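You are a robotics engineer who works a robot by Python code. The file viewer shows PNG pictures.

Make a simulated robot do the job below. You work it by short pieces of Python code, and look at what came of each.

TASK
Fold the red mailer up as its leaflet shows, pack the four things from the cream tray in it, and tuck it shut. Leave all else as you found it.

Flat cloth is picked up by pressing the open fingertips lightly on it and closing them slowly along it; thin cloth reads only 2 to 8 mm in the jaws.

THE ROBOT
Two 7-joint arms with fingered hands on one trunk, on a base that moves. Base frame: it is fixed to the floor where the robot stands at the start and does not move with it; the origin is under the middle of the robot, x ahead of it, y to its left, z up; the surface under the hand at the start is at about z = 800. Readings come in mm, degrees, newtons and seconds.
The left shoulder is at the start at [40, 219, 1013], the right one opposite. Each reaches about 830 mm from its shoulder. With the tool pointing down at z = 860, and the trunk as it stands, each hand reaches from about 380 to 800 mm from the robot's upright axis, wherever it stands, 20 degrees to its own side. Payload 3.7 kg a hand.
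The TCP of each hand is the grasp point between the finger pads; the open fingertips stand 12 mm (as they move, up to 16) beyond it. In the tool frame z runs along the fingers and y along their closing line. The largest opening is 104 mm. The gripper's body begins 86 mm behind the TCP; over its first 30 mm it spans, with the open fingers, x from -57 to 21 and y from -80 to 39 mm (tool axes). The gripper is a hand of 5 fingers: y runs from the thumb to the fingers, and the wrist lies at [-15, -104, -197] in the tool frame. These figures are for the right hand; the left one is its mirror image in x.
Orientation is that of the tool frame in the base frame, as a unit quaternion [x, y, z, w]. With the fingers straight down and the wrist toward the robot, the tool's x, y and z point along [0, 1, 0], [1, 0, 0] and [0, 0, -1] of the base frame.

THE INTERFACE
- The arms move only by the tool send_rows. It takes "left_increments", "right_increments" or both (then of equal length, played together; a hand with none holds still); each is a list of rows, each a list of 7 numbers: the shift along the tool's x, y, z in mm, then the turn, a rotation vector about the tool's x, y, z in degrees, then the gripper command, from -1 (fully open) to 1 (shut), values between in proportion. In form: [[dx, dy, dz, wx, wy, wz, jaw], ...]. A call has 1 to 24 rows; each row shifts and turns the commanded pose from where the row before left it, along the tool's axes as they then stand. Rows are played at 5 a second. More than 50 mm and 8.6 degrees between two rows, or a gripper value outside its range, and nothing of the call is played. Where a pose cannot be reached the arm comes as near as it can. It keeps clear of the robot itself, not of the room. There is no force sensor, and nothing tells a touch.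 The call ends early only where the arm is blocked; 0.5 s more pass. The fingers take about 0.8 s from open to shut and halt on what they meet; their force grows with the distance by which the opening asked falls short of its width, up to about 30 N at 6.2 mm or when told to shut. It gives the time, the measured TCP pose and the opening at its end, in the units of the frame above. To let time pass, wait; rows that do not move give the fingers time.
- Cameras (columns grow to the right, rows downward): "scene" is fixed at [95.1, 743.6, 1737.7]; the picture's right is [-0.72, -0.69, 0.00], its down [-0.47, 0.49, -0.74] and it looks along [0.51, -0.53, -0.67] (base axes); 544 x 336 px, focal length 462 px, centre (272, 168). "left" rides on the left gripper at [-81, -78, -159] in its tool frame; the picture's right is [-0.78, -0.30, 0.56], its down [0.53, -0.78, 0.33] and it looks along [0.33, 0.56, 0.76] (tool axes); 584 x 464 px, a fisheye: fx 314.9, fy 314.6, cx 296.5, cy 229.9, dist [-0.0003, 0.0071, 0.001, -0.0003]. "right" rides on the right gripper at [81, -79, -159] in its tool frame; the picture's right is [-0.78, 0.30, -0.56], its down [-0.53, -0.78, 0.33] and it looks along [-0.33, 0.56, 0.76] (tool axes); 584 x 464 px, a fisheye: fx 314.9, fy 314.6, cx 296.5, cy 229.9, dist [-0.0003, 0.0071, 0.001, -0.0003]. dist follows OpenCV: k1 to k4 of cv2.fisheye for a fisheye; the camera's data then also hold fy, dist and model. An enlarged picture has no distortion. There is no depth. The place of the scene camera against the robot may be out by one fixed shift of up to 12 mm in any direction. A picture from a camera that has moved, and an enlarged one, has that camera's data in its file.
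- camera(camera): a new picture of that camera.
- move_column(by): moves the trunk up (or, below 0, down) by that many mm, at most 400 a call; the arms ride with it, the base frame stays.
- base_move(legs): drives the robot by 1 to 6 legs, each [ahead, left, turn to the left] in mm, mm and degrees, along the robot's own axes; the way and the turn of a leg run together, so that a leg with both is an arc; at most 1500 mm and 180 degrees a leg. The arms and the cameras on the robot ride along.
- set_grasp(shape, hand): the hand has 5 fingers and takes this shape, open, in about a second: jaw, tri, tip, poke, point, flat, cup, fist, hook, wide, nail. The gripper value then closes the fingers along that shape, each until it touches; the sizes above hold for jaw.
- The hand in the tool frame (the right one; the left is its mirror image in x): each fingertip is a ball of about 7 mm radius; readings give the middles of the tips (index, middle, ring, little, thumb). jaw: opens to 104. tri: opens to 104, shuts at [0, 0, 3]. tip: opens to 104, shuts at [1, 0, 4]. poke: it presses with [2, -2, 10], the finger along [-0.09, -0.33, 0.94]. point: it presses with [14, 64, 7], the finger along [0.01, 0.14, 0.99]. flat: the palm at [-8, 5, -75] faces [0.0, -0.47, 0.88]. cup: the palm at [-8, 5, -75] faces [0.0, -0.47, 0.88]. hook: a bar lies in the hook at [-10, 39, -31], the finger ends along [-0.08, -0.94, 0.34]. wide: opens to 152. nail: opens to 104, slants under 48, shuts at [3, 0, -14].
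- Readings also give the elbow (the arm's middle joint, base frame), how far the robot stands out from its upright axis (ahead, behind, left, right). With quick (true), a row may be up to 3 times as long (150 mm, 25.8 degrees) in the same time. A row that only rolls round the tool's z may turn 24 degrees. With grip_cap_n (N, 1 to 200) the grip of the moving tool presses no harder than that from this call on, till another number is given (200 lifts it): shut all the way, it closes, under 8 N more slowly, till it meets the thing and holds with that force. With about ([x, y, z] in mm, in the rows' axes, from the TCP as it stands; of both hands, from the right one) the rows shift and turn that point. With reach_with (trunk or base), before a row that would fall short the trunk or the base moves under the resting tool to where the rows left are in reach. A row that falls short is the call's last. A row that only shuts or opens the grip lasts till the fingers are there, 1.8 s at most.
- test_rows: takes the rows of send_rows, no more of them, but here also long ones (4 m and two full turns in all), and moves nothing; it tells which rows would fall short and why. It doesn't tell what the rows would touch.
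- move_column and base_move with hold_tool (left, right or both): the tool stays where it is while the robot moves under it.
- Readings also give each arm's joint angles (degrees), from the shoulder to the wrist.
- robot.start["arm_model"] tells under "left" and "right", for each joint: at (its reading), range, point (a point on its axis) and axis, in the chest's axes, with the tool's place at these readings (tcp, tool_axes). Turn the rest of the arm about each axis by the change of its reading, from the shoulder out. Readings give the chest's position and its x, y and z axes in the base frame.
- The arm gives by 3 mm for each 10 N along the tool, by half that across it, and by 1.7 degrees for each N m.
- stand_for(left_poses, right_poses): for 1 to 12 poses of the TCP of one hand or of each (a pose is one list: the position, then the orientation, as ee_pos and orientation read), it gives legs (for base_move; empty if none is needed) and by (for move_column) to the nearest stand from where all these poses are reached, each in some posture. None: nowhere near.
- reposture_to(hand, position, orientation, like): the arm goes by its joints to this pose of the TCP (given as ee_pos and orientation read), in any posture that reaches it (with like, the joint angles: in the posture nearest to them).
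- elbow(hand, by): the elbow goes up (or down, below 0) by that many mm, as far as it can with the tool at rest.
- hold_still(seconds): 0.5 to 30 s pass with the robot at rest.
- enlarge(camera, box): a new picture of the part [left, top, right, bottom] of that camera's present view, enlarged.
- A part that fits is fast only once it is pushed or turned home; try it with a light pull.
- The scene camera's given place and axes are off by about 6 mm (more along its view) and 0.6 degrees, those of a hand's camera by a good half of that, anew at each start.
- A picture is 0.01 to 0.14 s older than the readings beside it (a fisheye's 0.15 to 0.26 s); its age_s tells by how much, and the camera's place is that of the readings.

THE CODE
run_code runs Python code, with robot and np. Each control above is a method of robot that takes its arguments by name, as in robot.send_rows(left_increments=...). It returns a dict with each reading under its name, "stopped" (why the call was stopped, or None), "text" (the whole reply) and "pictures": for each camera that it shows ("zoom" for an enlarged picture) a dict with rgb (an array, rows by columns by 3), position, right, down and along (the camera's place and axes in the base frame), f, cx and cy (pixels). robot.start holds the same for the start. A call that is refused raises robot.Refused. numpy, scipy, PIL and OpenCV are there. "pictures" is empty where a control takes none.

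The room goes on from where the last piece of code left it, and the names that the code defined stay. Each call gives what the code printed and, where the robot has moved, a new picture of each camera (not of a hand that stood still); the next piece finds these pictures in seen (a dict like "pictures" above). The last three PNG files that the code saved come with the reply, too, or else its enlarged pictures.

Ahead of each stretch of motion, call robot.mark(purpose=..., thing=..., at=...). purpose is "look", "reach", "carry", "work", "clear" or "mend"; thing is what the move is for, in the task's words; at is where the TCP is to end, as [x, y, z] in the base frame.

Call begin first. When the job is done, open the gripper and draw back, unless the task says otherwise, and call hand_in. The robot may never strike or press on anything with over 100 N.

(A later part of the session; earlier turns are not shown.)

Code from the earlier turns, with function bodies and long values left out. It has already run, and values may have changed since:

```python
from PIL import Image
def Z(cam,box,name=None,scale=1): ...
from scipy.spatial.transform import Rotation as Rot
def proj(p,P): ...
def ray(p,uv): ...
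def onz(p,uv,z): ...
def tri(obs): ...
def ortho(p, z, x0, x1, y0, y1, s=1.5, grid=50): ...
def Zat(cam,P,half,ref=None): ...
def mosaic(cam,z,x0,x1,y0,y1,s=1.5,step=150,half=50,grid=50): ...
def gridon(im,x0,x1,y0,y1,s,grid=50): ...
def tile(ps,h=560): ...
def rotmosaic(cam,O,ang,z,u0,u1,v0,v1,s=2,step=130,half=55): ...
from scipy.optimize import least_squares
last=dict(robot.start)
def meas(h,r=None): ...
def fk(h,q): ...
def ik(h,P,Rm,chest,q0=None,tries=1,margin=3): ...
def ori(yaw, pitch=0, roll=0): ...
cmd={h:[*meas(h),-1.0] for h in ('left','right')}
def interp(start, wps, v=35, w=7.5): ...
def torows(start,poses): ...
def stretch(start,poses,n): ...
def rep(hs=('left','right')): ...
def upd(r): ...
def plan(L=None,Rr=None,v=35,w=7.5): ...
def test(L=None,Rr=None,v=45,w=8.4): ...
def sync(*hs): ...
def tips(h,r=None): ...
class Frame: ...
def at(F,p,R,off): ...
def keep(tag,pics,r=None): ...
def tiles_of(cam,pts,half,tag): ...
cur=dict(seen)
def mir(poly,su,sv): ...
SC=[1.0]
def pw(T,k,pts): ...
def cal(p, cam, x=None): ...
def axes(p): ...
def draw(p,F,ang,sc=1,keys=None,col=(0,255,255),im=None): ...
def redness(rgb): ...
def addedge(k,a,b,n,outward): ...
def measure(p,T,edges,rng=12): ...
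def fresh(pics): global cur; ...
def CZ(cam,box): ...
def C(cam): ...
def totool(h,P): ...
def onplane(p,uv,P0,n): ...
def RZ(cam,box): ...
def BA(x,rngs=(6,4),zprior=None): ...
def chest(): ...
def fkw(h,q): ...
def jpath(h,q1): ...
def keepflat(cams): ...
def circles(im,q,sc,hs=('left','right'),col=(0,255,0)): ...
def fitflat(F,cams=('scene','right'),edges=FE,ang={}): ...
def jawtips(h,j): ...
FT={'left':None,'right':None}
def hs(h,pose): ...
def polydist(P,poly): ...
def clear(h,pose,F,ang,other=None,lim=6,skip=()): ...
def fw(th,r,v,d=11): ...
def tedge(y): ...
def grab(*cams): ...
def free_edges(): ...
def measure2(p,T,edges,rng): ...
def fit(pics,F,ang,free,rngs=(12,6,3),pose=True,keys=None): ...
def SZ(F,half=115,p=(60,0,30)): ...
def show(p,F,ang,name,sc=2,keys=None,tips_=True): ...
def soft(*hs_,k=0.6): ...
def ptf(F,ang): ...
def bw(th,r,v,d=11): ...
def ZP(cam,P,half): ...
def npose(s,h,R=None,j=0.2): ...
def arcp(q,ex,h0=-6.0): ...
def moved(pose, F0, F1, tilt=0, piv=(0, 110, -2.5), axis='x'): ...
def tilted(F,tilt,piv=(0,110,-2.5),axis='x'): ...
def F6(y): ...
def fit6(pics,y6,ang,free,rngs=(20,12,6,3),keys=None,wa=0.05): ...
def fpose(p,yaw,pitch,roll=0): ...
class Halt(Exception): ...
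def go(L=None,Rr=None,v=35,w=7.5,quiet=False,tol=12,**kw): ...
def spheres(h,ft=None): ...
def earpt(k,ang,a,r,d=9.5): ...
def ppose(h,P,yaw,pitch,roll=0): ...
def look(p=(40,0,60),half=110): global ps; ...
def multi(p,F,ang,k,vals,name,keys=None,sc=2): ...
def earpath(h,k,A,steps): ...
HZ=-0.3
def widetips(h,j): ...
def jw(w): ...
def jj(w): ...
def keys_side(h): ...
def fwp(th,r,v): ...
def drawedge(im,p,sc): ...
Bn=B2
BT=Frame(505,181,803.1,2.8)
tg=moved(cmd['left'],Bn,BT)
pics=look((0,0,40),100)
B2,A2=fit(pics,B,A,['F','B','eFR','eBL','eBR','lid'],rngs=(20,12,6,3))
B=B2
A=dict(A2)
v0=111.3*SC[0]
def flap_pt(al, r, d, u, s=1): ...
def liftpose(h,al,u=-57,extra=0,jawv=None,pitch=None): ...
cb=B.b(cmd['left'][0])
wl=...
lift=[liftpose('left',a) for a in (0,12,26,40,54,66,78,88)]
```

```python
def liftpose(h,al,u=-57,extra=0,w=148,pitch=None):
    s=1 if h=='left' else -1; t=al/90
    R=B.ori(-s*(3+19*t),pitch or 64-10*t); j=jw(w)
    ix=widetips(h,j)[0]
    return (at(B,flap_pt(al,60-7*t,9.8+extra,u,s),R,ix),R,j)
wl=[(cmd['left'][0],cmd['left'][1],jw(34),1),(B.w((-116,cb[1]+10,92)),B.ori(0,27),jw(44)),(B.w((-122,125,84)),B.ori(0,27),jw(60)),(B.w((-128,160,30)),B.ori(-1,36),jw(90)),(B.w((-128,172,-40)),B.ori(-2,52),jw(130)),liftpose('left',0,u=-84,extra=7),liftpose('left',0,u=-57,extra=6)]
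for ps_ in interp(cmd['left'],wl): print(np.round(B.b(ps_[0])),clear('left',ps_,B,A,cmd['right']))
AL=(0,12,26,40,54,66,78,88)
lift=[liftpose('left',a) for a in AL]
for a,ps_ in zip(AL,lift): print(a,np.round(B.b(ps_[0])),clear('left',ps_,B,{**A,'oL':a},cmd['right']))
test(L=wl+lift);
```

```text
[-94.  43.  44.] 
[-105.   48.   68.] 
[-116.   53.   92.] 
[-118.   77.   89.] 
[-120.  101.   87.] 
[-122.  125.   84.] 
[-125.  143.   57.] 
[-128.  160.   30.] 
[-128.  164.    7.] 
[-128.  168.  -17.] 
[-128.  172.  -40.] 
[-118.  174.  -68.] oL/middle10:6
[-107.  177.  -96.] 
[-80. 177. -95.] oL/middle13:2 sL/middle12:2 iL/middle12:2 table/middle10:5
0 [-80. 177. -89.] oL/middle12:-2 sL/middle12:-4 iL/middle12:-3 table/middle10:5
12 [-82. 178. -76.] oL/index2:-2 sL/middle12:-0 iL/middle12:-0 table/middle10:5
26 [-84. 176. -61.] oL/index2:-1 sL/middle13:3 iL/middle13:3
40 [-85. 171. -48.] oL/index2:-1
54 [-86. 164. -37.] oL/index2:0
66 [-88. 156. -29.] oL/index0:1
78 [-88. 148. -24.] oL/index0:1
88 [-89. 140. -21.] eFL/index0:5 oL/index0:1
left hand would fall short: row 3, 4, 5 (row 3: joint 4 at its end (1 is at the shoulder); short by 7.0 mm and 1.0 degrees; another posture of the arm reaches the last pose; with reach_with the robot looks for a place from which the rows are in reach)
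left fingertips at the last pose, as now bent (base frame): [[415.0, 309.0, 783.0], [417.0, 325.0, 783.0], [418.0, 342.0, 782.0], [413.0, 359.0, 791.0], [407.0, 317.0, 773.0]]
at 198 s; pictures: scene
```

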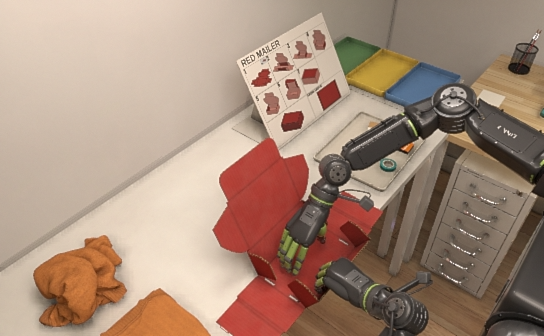

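```python
def shd(h,ps_):
    cp,hd=chest(); s=1 if h=='left' else -1
    sh=cp+Rot.from_euler('z',hd,degrees=True).apply([38,219*s,0]); return np.linalg.norm(ps_[0]+ps_[1].apply([15*s,-104,-197])-sh)
wl=[(cmd['left'][0],cmd['left'][1],jw(34),1),(B.w((-104,cb[1]+3,62)),B.ori(0,42),jw(44),2),(B.w((-122,cb[1]+25,66)),B.ori(-3,58),jw(64),2),(B.w((-126,135,30)),B.ori(-6,62),jw(100)),(B.w((-126,168,-45)),B.ori(-4,64),jw(135)),liftpose('left',0,u=-86,extra=8),liftpose('left',0,u=-57,extra=7)]
for ps_ in interp(cmd['left'],wl): print(np.round(B.b(ps_[0])),round(shd('left',ps_)),clear('left',ps_,B,A,cmd['right']))
test(L=wl+lift);
```

```text
[-94.  43.  44.] 255 
[-98.  44.  50.] 255 
[-101.   45.   56.] 259 
[-104.   46.   62.] 266 
[-113.   57.   64.] 270 
[-122.   68.   66.] 281 
[-123.   90.   54.] 287 
[-125.  113.   42.] 296 
[-126.  135.   30.] 308 
[-126.  146.    5.] 333 
[-126.  157.  -20.] 359 
[-126.  168.  -45.] 385 
[-118.  172.  -71.] 412 
[-109.  177.  -97.] 439 
[-80. 177. -96.] 447 oL/middle13:2 sL/middle12:3 iL/middle12:3 table/middle10:5
every row is in reach
left fingertips at the last pose, as now bent (base frame): [[414.0, 309.0, 783.0], [417.0, 325.0, 783.0], [418.0, 342.0, 782.0], [413.0, 359.0, 791.0], [407.0, 317.0, 773.0]]
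at 198 s; pictures: scene
```

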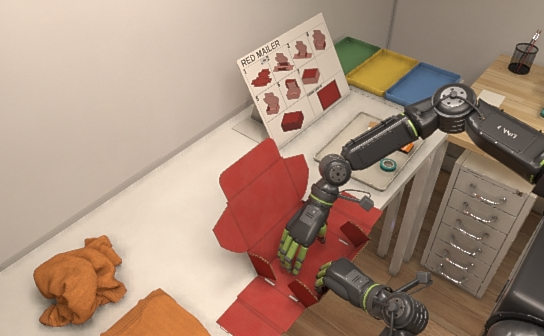

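```python
def pad(h,wps,n):
    m=len(interp(cmd[h],wps)); 
    return wps+[(wps[-1][0],wps[-1][1],wps[-1][2],n-m)] if n>m else wps
w1=wl[:-1]; n=len(interp(cmd['left'],w1))
robot.mark(purpose='reach',thing='red mailer left side wall',at=[float(x) for x in w1[-1][0]])
go(L=w1,Rr=pad('right',[(B.w((5,8,2)),B.ori(90,0),-1,1)],n))
pics=look((-20,80,20),100)
B2,A2=fit(pics[:2],B,A,['F','B','eFR','eBL','eBR','lid'],rngs=(10,6,3))
print(np.round([B2.b(t) for t in tips('left')],1)); print(np.round([B2.b(t) for t in tips('right')],1))
show(pics[2],B2,A2,'a.png',sc=2)
```

```text
left tcp [385.7 351.5 705.8] err [ 1.7 -1.  -0.7] rot [ 0.2 -0.2  0.1] w 148.1 q [  2  44 -70  95 -98 -74 131] elb [ 44 560 883]
right tcp [511.1 195.  811.3] err [0.6 2.2 6.2] rot [ 1.6 -0.4 -0.3] w 99.0 q [  91   18 -115   77  130  -37  -54] elb [ 388 -144 1120]
Traceback (most recent call last):
  File "code60", line 6, in look
    grab('left','right','scene'); ps=SZ(B,half,p); return [ps,C('right'),C('left')]
                                     ~~^^^^^^^^^^
  File "code31", line 52, in SZ
    uv=proj(cur['scene'],F.w(p)); return CZ('scene',[int(uv[0]-half),int(uv[1]-half*0.62),int(uv[0]+half),int(uv[1]+half*0.62)])
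                                         ~~^^^^^^^^^^^^^^^^^^^^^^^^^^^^^^^^^^^^^^^^^^^^^^^^^^^^^^^^^^^^^^^^^^^^^^^^^^^^^^^^^^^^^
  File "code13", line 11, in CZ
    p=Z(cam,box); p['A0']=axes(cur[cam]); return cal(p,cam)
  File "code2", line 4, in Z
    r=robot.enlarge(camera=cam,box=box)
Refused: 342 is not a number from 0 to 336
at 202 s; pictures: scene, right, left
```

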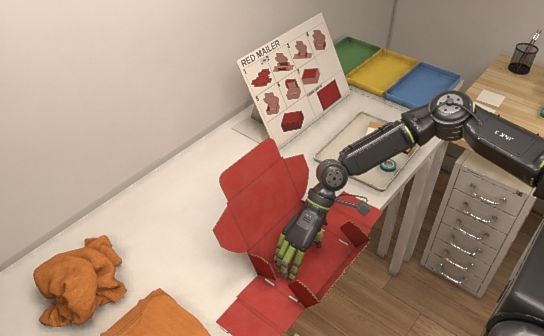

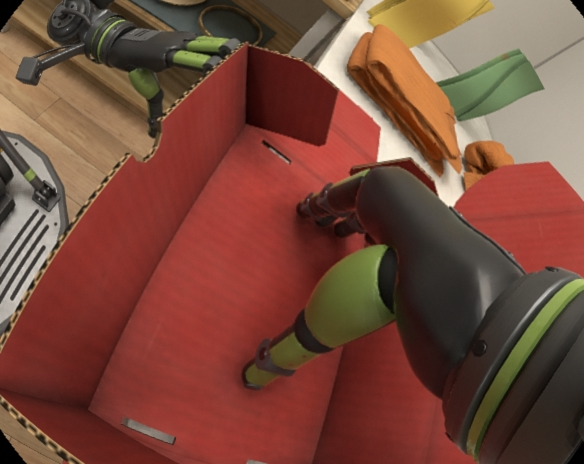

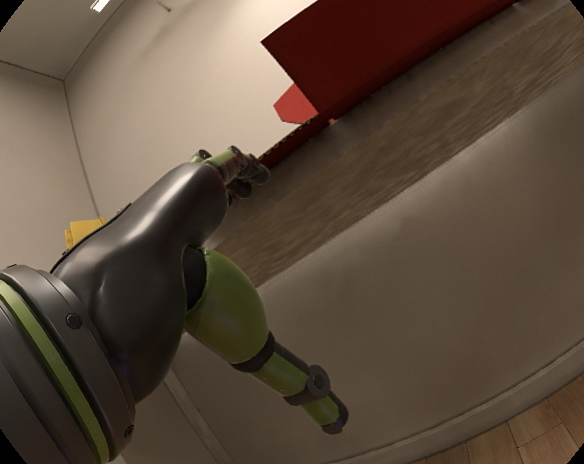

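```python
def SZ(F,half=115,p=(60,0,30)):
    uv=proj(cur['scene'],F.w(p)); hh=half*0.62
    cx=min(max(uv[0],half),544-half); cy=min(max(uv[1],hh),336-hh)
    return CZ('scene',[int(cx-half),int(cy-hh),int(cx+half),int(cy+hh)])
pics=look((0,40,20),110)
B2,A2=fit(pics[:2],B,A,['F','B','eFR','eBL','eBR','lid'],rngs=(10,6,3))
print(np.round([B2.b(t) for t in tips('left')],1)); print(np.round([B2.b(t) for t in tips('right')],1))
z=ZP('left',tips('left')[0],70)
im=drawedge(draw(z,B2,A2,1),z,1); circles(im,z,1); Image.fromarray(im).save('a.png')
```

```text
pose [507.4 184.1   4.5] {'F': (60.3, 6), 'B': (65.3, 1), 'eFR': (88.5, 0), 'eBL': (90.9, 3), 'eBR': (97.7, 0), 'lid': (-2.6, 0)} n 81 med 0.3
[[ -84.2  168.8  -18.2]
 [ -83.2  186.   -19.3]
 [ -83.6  203.2  -17.3]
 [-104.5  221.3  -12.2]
 [-154.8  180.1 -165.3]]
[[ -0.2  68.1   6.7]
 [ 16.   71.3   7.3]
 [ 32.   70.1   9.6]
 [ 48.   65.6  28.2]
 [  3.1 -50.6   5.9]]
at 202 s; pictures: a.png
```

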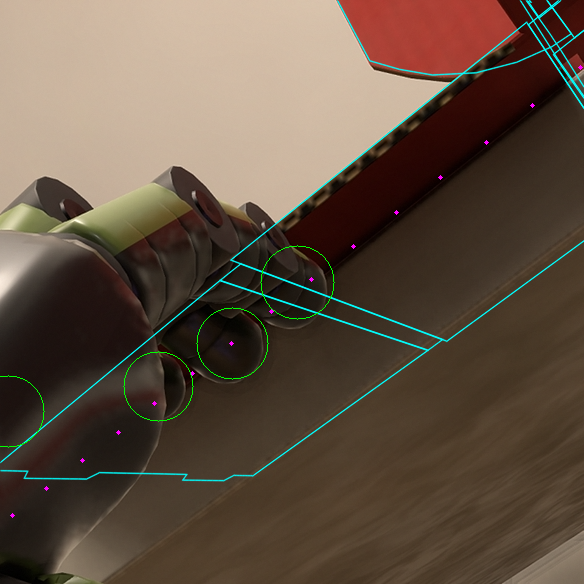

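```python
B=Frame(507,184.2,803.1,4.4); soft('left',k=0.5)
lift=[liftpose('left',0,u=-58,extra=7)]+[liftpose('left',a,u=-58+4*min(1,a/40)) for a in (4,16,29,42,55,67,78,88)]
robot.mark(purpose='work',thing='red mailer left side wall',at=[float(x) for x in lift[-1][0]])
go(L=lift)
pics=look((0,40,40),110)
B2,A2=fit(pics[:2],B,{**A,'oL':88},['F','B','oL','eFL','eBL','iL'],rngs=(10,6,3))
show(pics[1],B2,A2,'a.png',sc=2); show(pics[0],B2,A2,'b.png',sc=2)
```

```text
left tcp [410.2 318.3 779.5] err [-0.1  1.  -2.7] rot [-0.2 -0.   0.2] w 147.8 q [ 11  59 -70 117 -84 -49 125] elb [ 65 614 951]
pose [505.1 185.5   3.9] {'F': (63.0, 10), 'B': (63.7, 0), 'oL': (79.5, 9), 'eFL': (99.5, 1), 'eBL': (91.1, 0), 'iL': (24.7, 7)} n 78 med 0.25
at 204 s; pictures: scene, left, a.png, b.png
```

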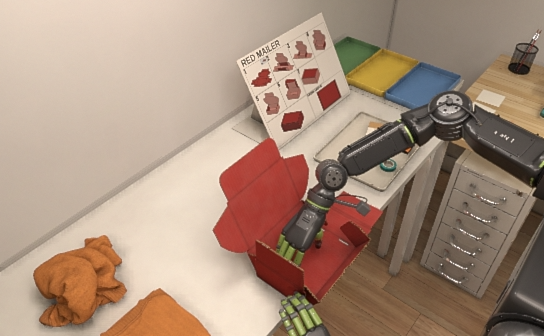

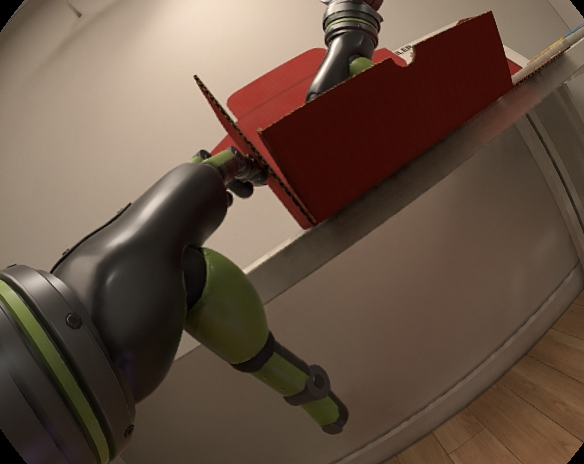

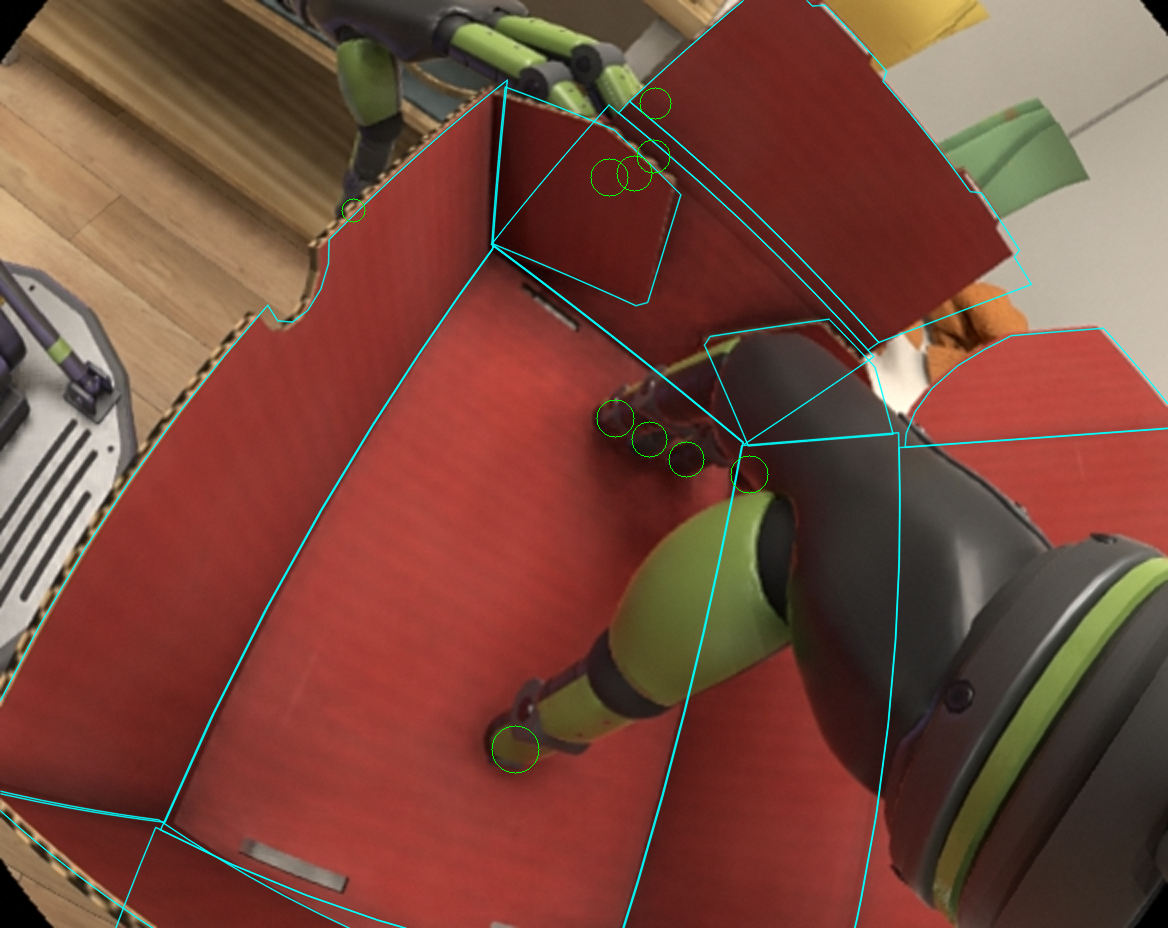

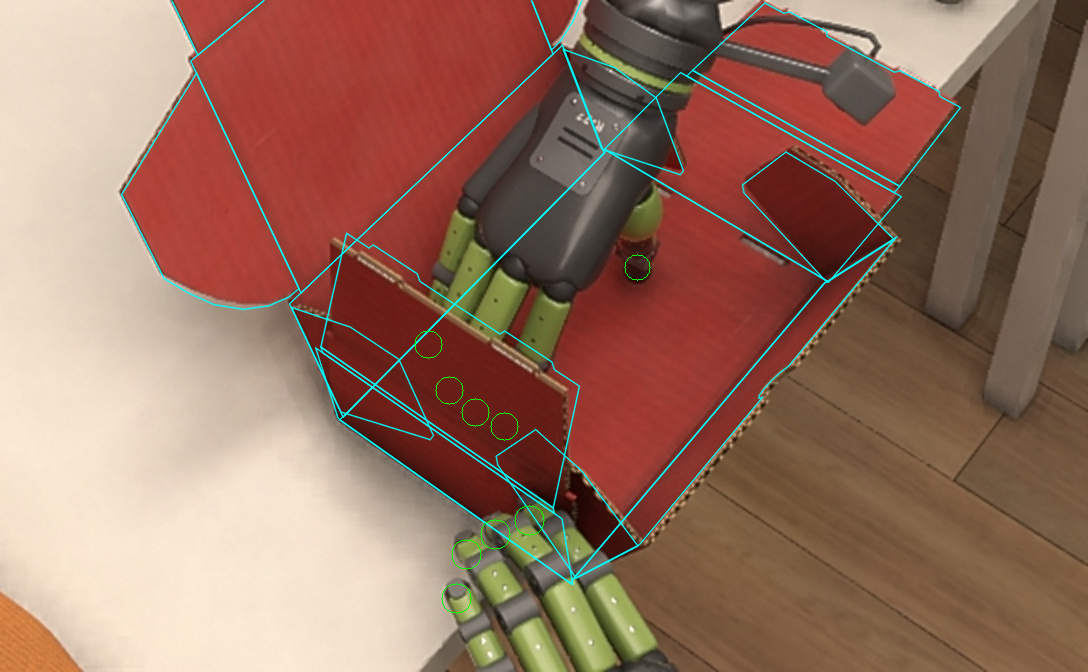

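```python
B2,A2=fit(pics,B,{**A,'oL':86,'iL':8},['F','B','oL','iL'],rngs=(16,10,6,3))
print(last['left_fingertips'],np.round([B2.b(t) for t in tips('left')],1))
z=ZP('left',B.w((-65,112,75)),90); show(z,B2,A2,'a.png',sc=2,keys=['oL','sL','iL','F']); show(pics[0],B2,A2,'b.png',sc=2)
```

```text
pose [503.6 185.6   3.1] {'F': (57.5, 14), 'B': (63.0, 4), 'oL': (76.2, 9), 'iL': (26.3, 11)} n 105 med 0.31
[[-5.1, 80.8, -12.4], [11.4, 81.4, -11.0], [28.2, 81.7, -15.1], [45.2, 76.9, -36.1], [0.6, -81.6, -12.5]] [[ -52.8  120.3   49.3]
 [ -45.8  135.3   48.9]
 [ -42.9  152.2   51.4]
 [ -55.7  175.    59.7]
 [-140.1  157.9  -82.6]]
at 206 s; pictures: a.png, b.png
```

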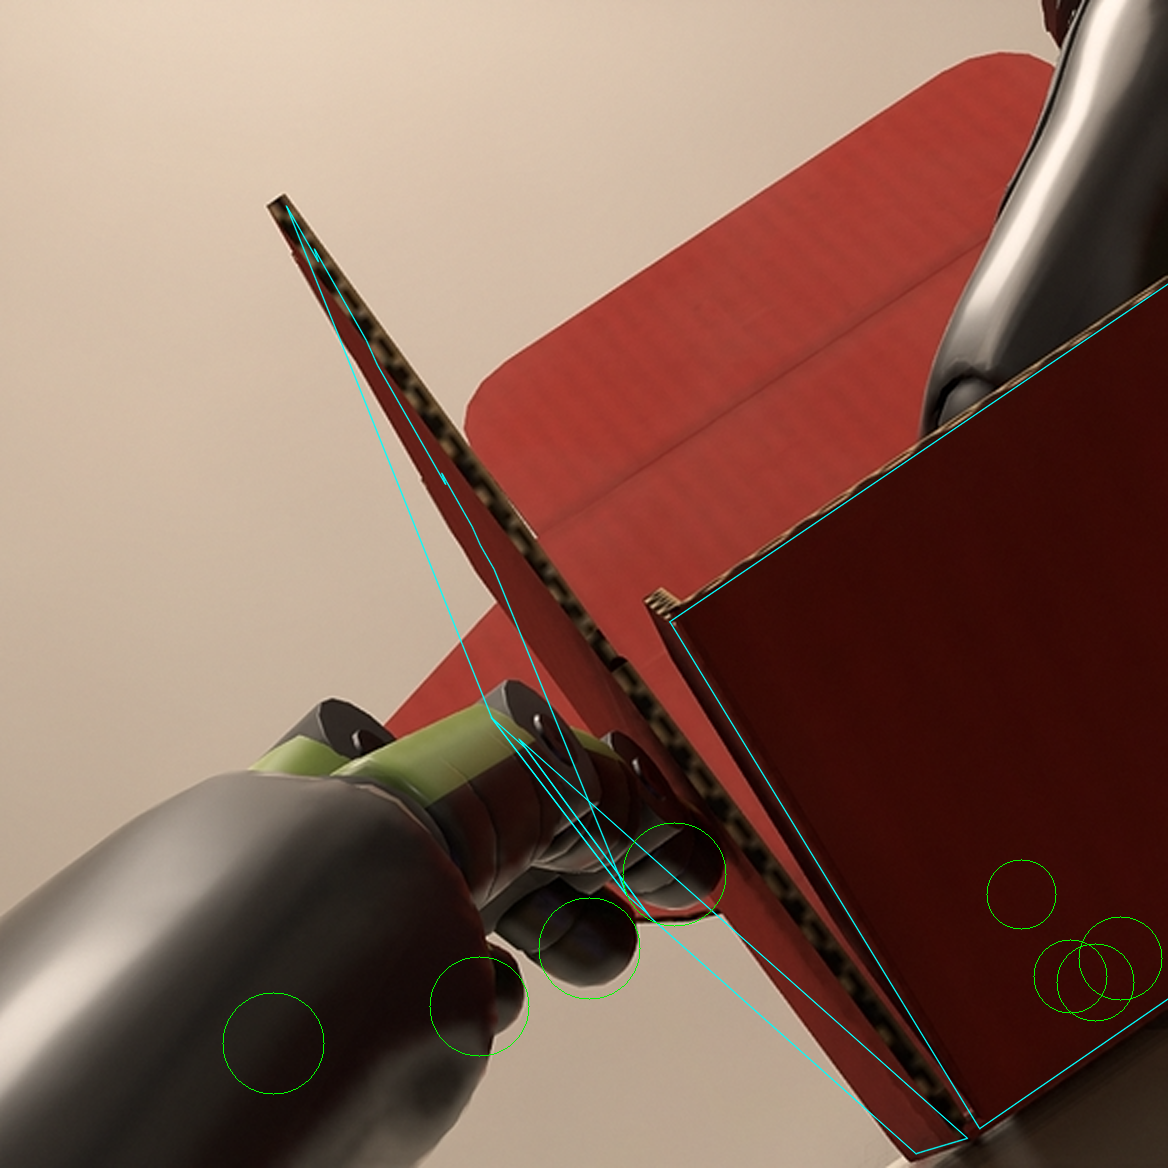

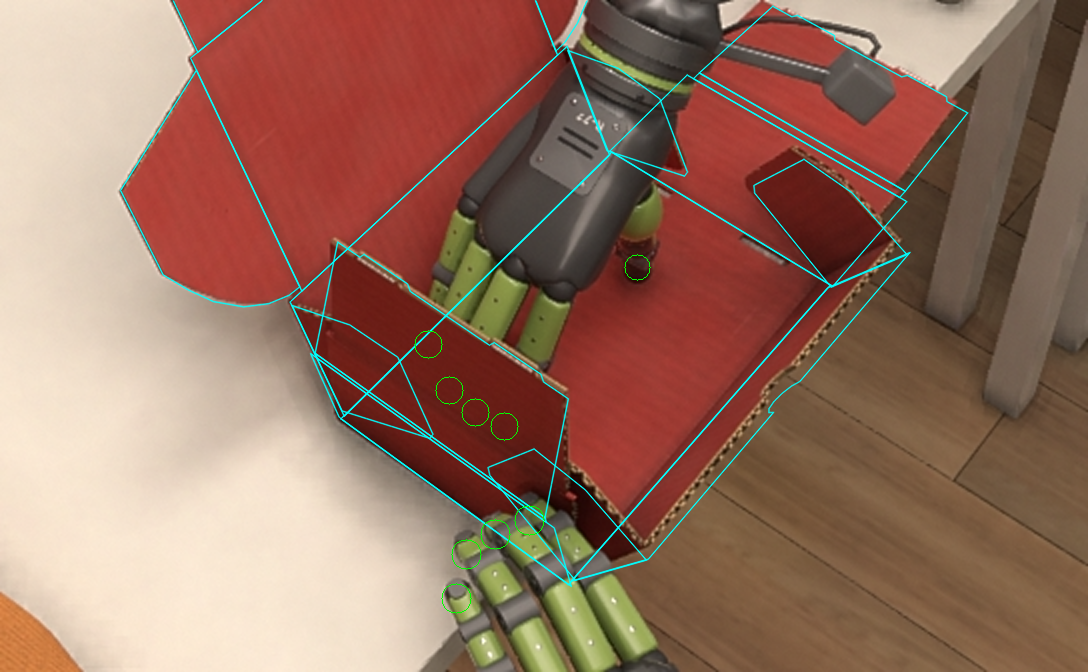

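```python
B=Frame(506.3,184.6,803.1,4.2)
Lo,Ls,Li=73*SC[0],5.7*SC[0],70.5*SC[0]
def dirv(a): return np.array([np.cos(np.radians(a)),np.sin(np.radians(a))])
def outn(a): return np.array([np.sin(np.radians(a)),-np.cos(np.radians(a))])
def innerpt(al,be,rho,d=9.5):
    S=np.array([v0,HZ])+Lo*dirv(al)+Ls*dirv(al+be/2); return S+rho*dirv(al+be)+d*outn(al+be)
def outerpt(al,r,d=10): return np.array([v0,HZ])+r*dirv(al)+d*outn(al)
def fingerpose(h,Fg,pitch,w,yaw=90,u=-14):
    s=1 if h=='left' else -1; R=B.ori(-s*yaw,pitch); j=jw(w); ix=widetips(h,j)[0]
    return (at(B,(u,s*Fg[0],Fg[1]),R,ix),R,j)
def spanpose(h,Fg,T,yaw=90,u=-14):
    d=Fg-T; w=np.linalg.norm(d)-15; pitch=np.degrees(np.arctan2(d[1],-d[0])); return fingerpose(h,Fg,pitch,max(w,0),yaw,u)
back=[liftpose('left',a,u=-54) for a in (74,60,46)]+[liftpose('left',36,u=-62,extra=4,w=130)]
pre=fingerpose('left',innerpt(44,0,56,d=20),52,64,yaw=68)
wl=back+[fingerpose('left',np.array([215,62.]),54,84,yaw=35,u=-58),pre]
for ps_ in interp(cmd['left'],wl): print(np.round(B.b(ps_[0])),round(shd('left',ps_)),clear('left',ps_,B,{**A,'oL':47},cmd['right']))
Re=B.ori(0,0,68)
wr=[(cmd['right'][0],cmd['right'][1],-1,4),(B.w((3,2,60)),B.ori(80,0,5),-1),(B.w((0,-35,122)),B.ori(50,0,28),-1),(B.w((0,-100,128)),B.ori(18,0,54),-1),(B.w((0,-128,108)),Re,-1)]
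for ps_ in interp(cmd['right'],wr): print(np.round(B.b(ps_[0])),round(shd('right',ps_)),clear('right',ps_,B,{**A,'oL':47}))
test(L=wl,Rr=wr);
```

```text
[-85. 151. -25.] 359 oL/middle10:-3 sL/ring20:-2 iL/ring23:-3
[-84. 160. -33.] 369 oL/index3:-5 sL/middle13:-4 iL/middle13:-4
[-83. 168. -43.] 383 oL/index3:1
[-93. 176. -42.] 382 
[-89. 191. -26.] 370 
[-86. 207.  -9.] 365 
[-83. 222.   8.] 366 
[-80. 238.  24.] 373 
[-68. 240.  29.] 395 
[-56. 242.  34.] 419 
[-43. 243.  39.] 445 
[-31. 245.  45.] 472 table/thumb40:5
[-18. 247.  50.] 500 
[5. 8. 2.] 505 floor/thumb40:-8 table/middle10:-6
[5. 8. 2.] 505 floor/thumb40:-8 table/middle10:-6
[5. 8. 2.] 505 floor/thumb40:-8 table/middle10:-6
[5. 8. 2.] 505 floor/thumb40:-8 table/middle10:-6
[ 4.  5. 31.] 497 
[ 3.  2. 60.] 489 
[ 3. -4. 70.] 487 
[  2. -10.  81.] 484 
[  1. -17.  91.] 481 
[  1. -23. 101.] 477 
[  0. -29. 112.] 473 
[  0. -35. 122.] 469 
[ -0. -46. 123.] 460 
[  0. -57. 124.] 452 
[  0. -68. 125.] 443 
[ -0. -78. 126.] 435 
[ -0. -89. 127.] 426 
[  -0. -100.  128.] 417 
[  -0. -107.  123.] 408 
[  -0. -114.  118.] 400 
[   0. -121.  113.] 393 
[   0. -128.  108.] 386 
left hand would fall short: row 14, 15, 16, 17, 18, 19 (row 14: joint 3, 7 at its end (1 is at the shoulder); short by 10.0 mm and 5.0 degrees; another posture of the arm reaches the last pose; with reach_with the robot looks for a place from which the rows are in reach)
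left fingertips at the last pose, as now bent (base frame): [[482.0, 391.0, 922.0], [498.0, 397.0, 921.0], [512.0, 407.0, 925.0], [519.0, 432.0, 934.0], [443.0, 483.0, 794.0]]
right fingertips at the last pose, as now bent (base frame): [[571.0, 67.0, 915.0], [574.0, 61.0, 899.0], [575.0, 52.0, 886.0], [573.0, 29.0, 878.0], [458.0, 55.0, 910.0]]
at 208 s; pictures: scene
```

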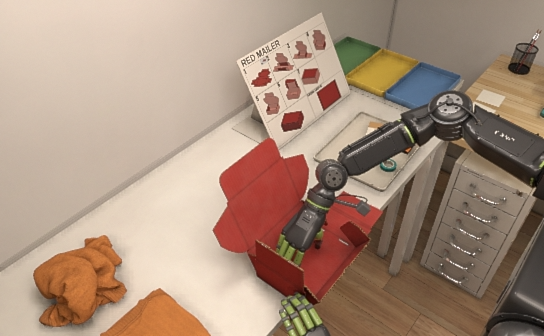

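```python
def rollpath(h,u=-14):
    W=[fingerpose(h,innerpt(50,2,57),52,64,yaw=70,u=u),
       fingerpose(h,innerpt(60,18,54),54,66,yaw=76,u=u),
       fingerpose(h,innerpt(70,42,52),55,64,yaw=83,u=u),
       spanpose(h,innerpt(80,68,50),outerpt(80,57),u=u),
       spanpose(h,innerpt(87,96,50),outerpt(87,53),u=u),
       spanpose(h,innerpt(88,120,48),outerpt(88,49),u=u),
       spanpose(h,innerpt(89,145,45),outerpt(89,45),u=u),
       spanpose(h,innerpt(89,165,41),outerpt(89,41),u=u)]
    return W
RP=rollpath('left')
for w_ in RP: print(np.round(B.b(w_[0])),np.round((B.R.inv()*w_[1]).apply([0,1,0]),2),round(152*(1-w_[2])/2))
def tq(L=None,Rr=None):
    P,n=plan(L,Rr,45,8.4)
    if n>24:
        idx=np.unique(np.round(np.linspace(0,n-1,24)).astype(int)); P={h:[x[i] for i in idx] for h,x in P.items()}
    r=robot.test_rows(**{h+'_increments':torows(cmd[h],x) for h,x in P.items()}); return r['text'].split('\n')[0][:170],n
for pm,ym in [(45,20),(35,15),(35,35),(25,15),(25,35),(15,30)]:
    w_=back+[fingerpose('left',np.array([232,70.]),pm,64,yaw=ym,u=-70),fingerpose('left',np.array([232,90.]),max(pm,38),64,yaw=60,u=-30),pre]
    print(pm,ym,tq(L=w_+RP))
```

```text
[-17. 230.  70.] [ 0.2 -0.6  0.8] 64
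[-15. 195.  88.] [ 0.1 -0.6  0.8] 66
[-11. 150.  95.] [ 0.1 -0.6  0.8] 64
[ -8. 109.  85.] [ 0.  -0.6  0.8] 58
[-8. 92. 71.] [ 0.  -0.9  0.4] 55
[-8. 91. 58.] [ 0.  -1.   0.2] 47
[-8. 96. 47.] [ 0. -1. -0.] 34
[ -8. 102.  42.] [ 0.  -1.  -0.1] 21
45 20 ('every row is in reach', 28)
35 15 ('every row is in reach', 30)
35 35 ('every row is in reach', 28)
25 15 ('every row is in reach', 31)
25 35 ('every row is in reach', 30)
15 30 ('every row is in reach', 31)
at 211 s; pictures: scene
```

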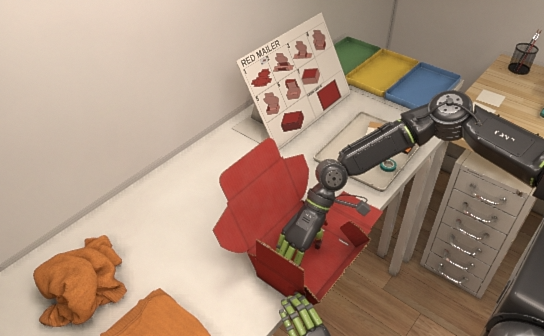

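```python
wl=back+[fingerpose('left',np.array([228,66.]),40,70,yaw=26,u=-72),fingerpose('left',np.array([232,88.]),42,64,yaw=56,u=-36),pre]
nl=len(interp(cmd['left'],wl)); nr=len(interp(cmd['right'],wr)); print(nl,nr)
wr=[(cmd['right'][0],cmd['right'][1],-1,4),(B.w((3,2,62)),B.ori(80,0,5),-1,2),(B.w((0,-35,122)),B.ori(50,0,28),-1,5),(B.w((0,-100,128)),B.ori(18,0,54),-1,5),(B.w((0,-130,106)),Re,-1,3)]
P,n=plan(wl,wr)
for a,b in zip(P['left'],P['right']): print(np.round(B.b(a[0])),clear('left',a,B,{**A,'oL':48},b),'|',clear('right',b,B,{**A,'oL':48}))
print(tq(L=wl,Rr=wr)); print(tq(L=wl+RP))
```

```text
16 22
[-85. 149. -25.] oL/ring20:-2 sL/ring20:-3 iL/ring21:-3 | floor/thumb40:-8 table/middle10:-6
[-84. 157. -30.] oL/middle12:-6 sL/middle13:-7 iL/middle13:-5 | floor/thumb40:-8 table/middle10:-6
[-83. 164. -38.] oL/index2:-4 sL/index3:4 iL/middle13:5 | floor/thumb40:-8 table/middle10:-6
[-86. 171. -43.]  | floor/thumb40:-8 table/middle10:-6
[-93. 180. -38.]  | 
[-95. 195. -20.]  | 
[-96. 210.  -3.]  | 
[-98. 225.  15.]  | 
[-99. 241.  33.]  | 
[-96. 250.  43.]  | 
[-87. 252.  47.]  | 
[-78. 254.  51.]  | 
[-70. 256.  55.]  | 
[-61. 258.  59.]  | 
[-52. 260.  63.]  | 
[-44. 259.  62.]  | 
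[-35. 255.  58.]  | 
[-27. 251.  54.]  | 
[-18. 247.  50.]  | 
('left hand would fall short: row 14, 15, 16, 17, 18, 19 (row 14: joint 7 at its end (1 is at the shoulder); short by 11.0 mm and 6.0 degrees; another posture of the arm re', 19)
('left hand would fall short: row 8, 9, 10, 11, 12, 13, 14, 15, 16, 17, 18, 19, 20, 21, 22, 23, 24 (row 8: joint 7 at its end (1 is at the shoulder); short by 11.0 mm and 6', 27)
at 213 s; pictures: scene
```

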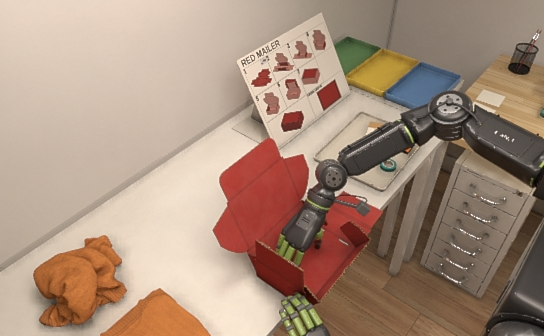

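```python
for pm,p2 in [(32,34),(28,32),(24,30),(20,28)]:
  for ym in (14,24):
    w_=back+[fingerpose('left',np.array([232,66.]),pm,64,yaw=ym,u=-72),fingerpose('left',np.array([250,80.]),p2,64,yaw=54,u=-40),pre]
    P,n=plan(w_,wr)
    cl=[clear('left',a,B,{**A,'oL':48}) for a in P['left'][4:]]
    print(pm,p2,ym,tq(L=w_,Rr=wr),tq(L=w_+RP),[c for c in cl if c])
```

```text
32 34 14 ('every row is in reach', 19) ('every row is in reach', 30) []
32 34 24 ('left hand would fall short: row 13, 14, 15, 17, 18, 19 (row 13: joint 7 at its end (1 is at the shoulder); short by 10.0 mm and 6.0 degrees; another posture of the arm re', 19) ('every row is in reach', 29) []
28 32 14 ('every row is in reach', 19) ('every row is in reach', 30) []
28 32 24 ('every row is in reach', 19) ('every row is in reach', 30) []
24 30 14 ('every row is in reach', 19) ('every row is in reach', 32) []
24 30 24 ('every row is in reach', 19) ('every row is in reach', 31) []
20 28 14 ('every row is in reach', 19) ('every row is in reach', 32) []
20 28 24 ('every row is in reach', 19) ('every row is in reach', 32) []
at 216 s; pictures: scene
```

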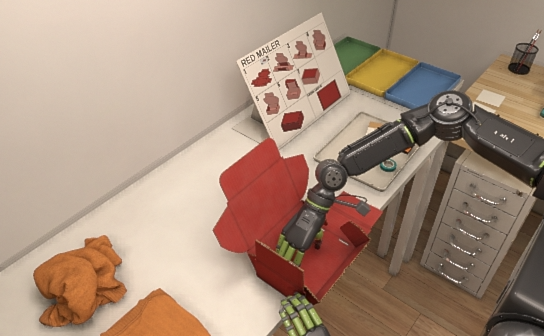

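```python
wl=back+[fingerpose('left',np.array([232,66.]),24,64,yaw=16,u=-72),fingerpose('left',np.array([250,80.]),30,64,yaw=54,u=-40),pre]
wr=[(cmd['right'][0],cmd['right'][1],-1,4),(B.w((3,2,62)),B.ori(80,0,5),-1,2),(B.w((0,-35,122)),B.ori(50,0,28),-1,5),(B.w((0,-100,128)),B.ori(18,0,54),-1,5),(B.w((0,-130,106)),Re,-1,3)]
P,n=plan(wl,wr); print(n,len(interp(cmd['left'],wl)))
robot.mark(purpose='reach',thing='red mailer left inner wall and right ears',at=[float(x) for x in pre[0]])
go(L=wl,Rr=wr)
upd(robot.set_grasp(shape='tip',hand='right')); print(last['right_fingertips'],last['right_grip_width'])
pics=look((0,20,40),115)
B2,A2=fit(pics,B,{**A,'oL':48,'iL':0},['F','B','oL','eFL','eBL','eFR','eBR','lid'],rngs=(12,6,3))
show(pics[0],B2,A2,'b.png',sc=2)
```

```text
19 19
left tcp [471.8 429.1 853.1] err [ 2.  -0.6  0.4] rot [-0.  0.  0.] w 64.6 q [ 53  68 -83  78   9  61  56] elb [ 132  645 1038]
right tcp [515.8  57.5 907.5] err [-0.   2.6 -1.6] rot [-0.2 -0.1 -0. ] w 95.6 q [ 67  64 -92 110 146  -2   2] elb [ 240 -348 1059]
[[0.7, 58.2, 2.9], [-9.2, -3.4, -42.7], [-24.8, -7.9, -49.5], [-36.3, -9.7, -54.6], [0.3, -58.4, 0.5]] 96.4
pose [507.1 184.9   3.9] {'F': (57.8, 5), 'B': (65.2, 0), 'oL': (47.5, 10), 'eFL': (101.5, 3), 'eBL': (92.9, 5), 'eFR': (109.3, 16), 'eBR': (97.0, 6), 'lid': (-1.9, 0)} n 179 med 0.38
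at 222 s; pictures: scene, right, left, b.png
```

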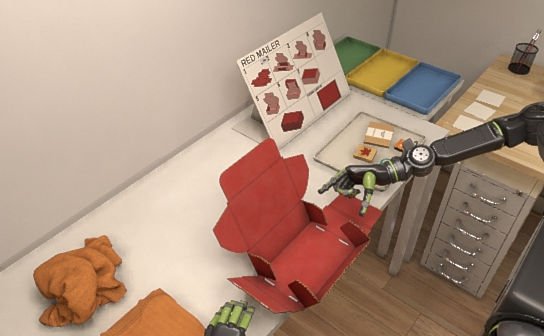

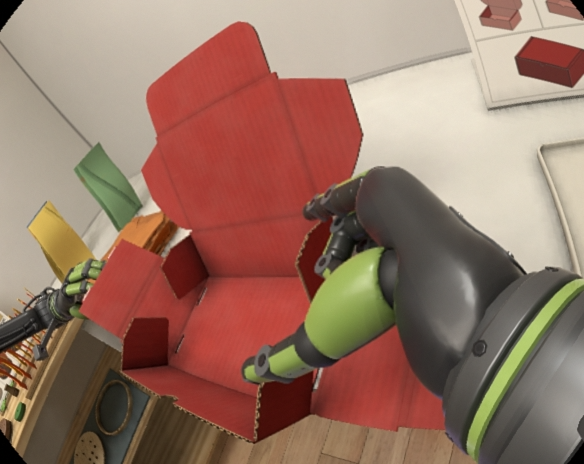

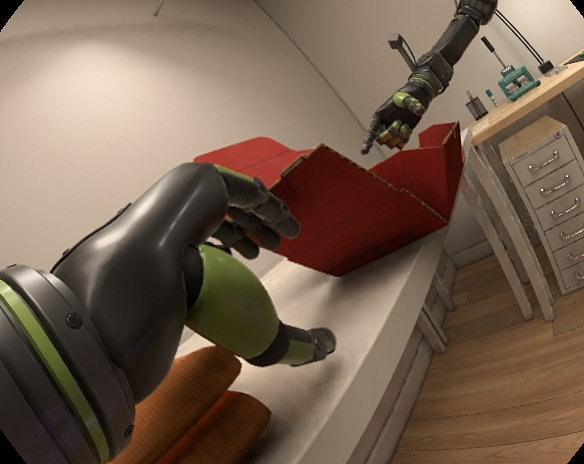

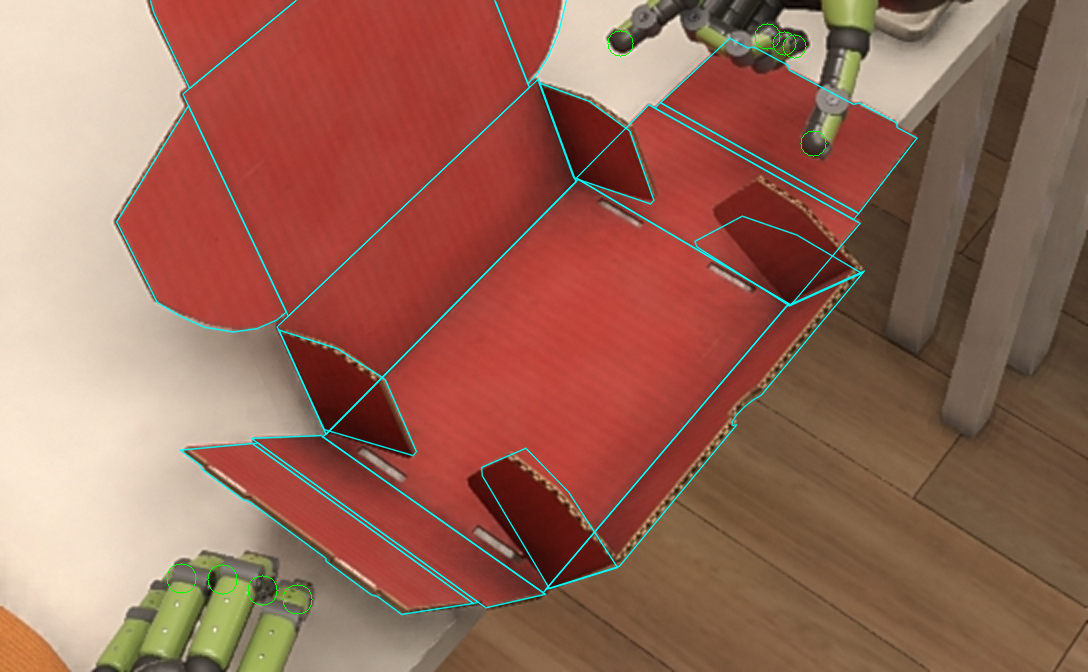

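```python
A.update({'oL':47.5,'iL':0,'F':63.2,'eFR':88.5,'eFL':91.5,'eBL':92,'eBR':97.5,'B':63.5,'lid':-0.8})
zs=ZP('scene',B.w((0,-90,40)),55); zr=ZP('right',B.w((0,-100,60)),130)
B2,A2=fit(pics+[zs,zr],Frame(507.1,184.8,803.1,4.0),A,['F','B','eFL','eBL','eFR','eBR','lid'],rngs=(4,3,2))
show(zs,B2,A2,'a.png',sc=2); show(zr,B2,A2,'b.png',sc=2)
```

```text
pose [507.  184.9   4. ] {'F': (56.7, 11), 'B': (65.2, 1), 'eFL': (81.3, 3), 'eBL': (93.3, 7), 'eFR': (76.3, 15), 'eBR': (98.1, 7), 'lid': (-1.9, 0)} n 204 med 0.36
at 224 s; pictures: a.png, b.png
```

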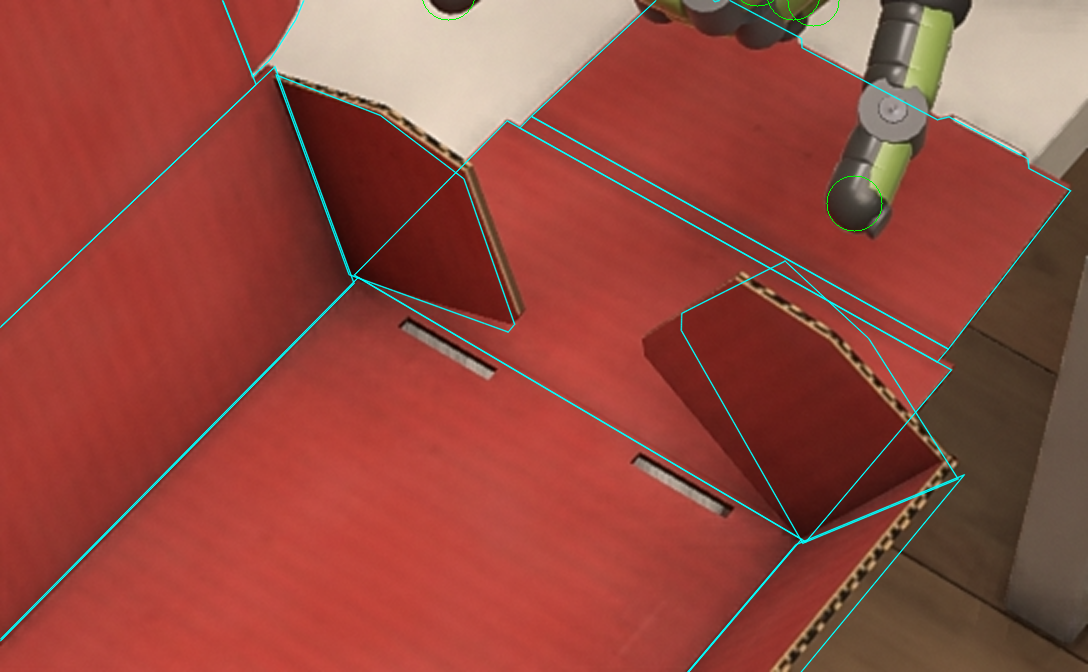

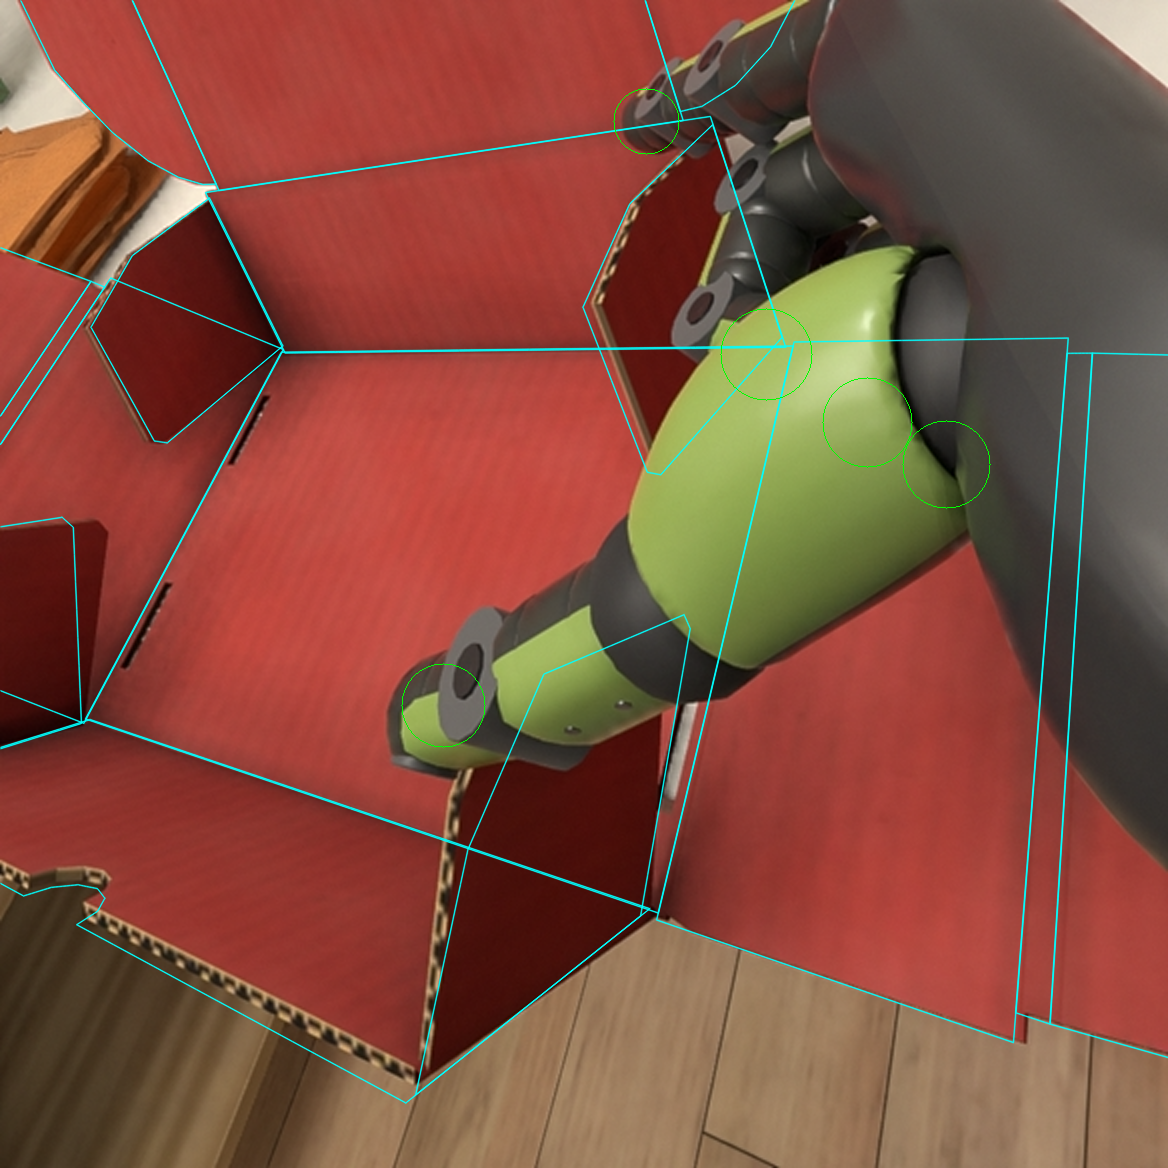

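```python
B=Frame(507.0,184.9,803.1,4.0)
def earfit(k,w,obs,a0):
    def f(x):
        T=ptf(B,{**A,w:x[0],k:x[1]}); return np.concatenate([proj(p,pw(T,k,[[*pt,-1.2]])[0])-np.array(uv)/2 for p,pt,uv in obs])
    s=least_squares(f,a0); print(k,s.x,np.round(s.fun,1)); return s.x
xF=earfit('eFR','F',[(zs,(-123,-174.3),(741,275)),(zs,(-136,-148.5),(833,333)),(zs,(-138.7,-109),(951,462)),(zr,(-138.7,-109),(424,1072)),(zr,(-136,-148.5),(455,808))],[63,88])
xB=earfit('eBR','B',[(zs,(123,-174.3),(468,166)),(zs,(136,-148.5),(388,107)),(zr,(123,-174.3),(600,302)),(zr,(136,-148.5),(636,208))],[63,95])
A.update({'F':xF[0],'eFR':xF[1],'B':xB[0],'eBR':xB[1]})
T=ptf(B,A)
for k,s in (('eFR',-1),('eBR',1)):
    print(k,np.round([B.b(p) for p in pw(T,k,[[s*136,-148.5,-1.2],[s*123,-174.3,-1.2]])],1))
show(zr,B,A,'b.png',sc=2)
```

```text
eFR [60.1 85.9] [ 0.8 -0.7  2.6  2.9 -1.   0.4 -1.3 -1.2 -0.6 -1.5]
eBR [64.9 95.4] [ 2.3  0.8 -1.   0.2 -1.8  1.4  1.7 -3.4]
eFR [[ -67.9 -111.4   75.9]
 [ -39.4 -113.2   77.4]]
eBR [[  61.4 -104.9   75.5]
 [  33.  -102.5   74.7]]
at 224 s; pictures: b.png
```

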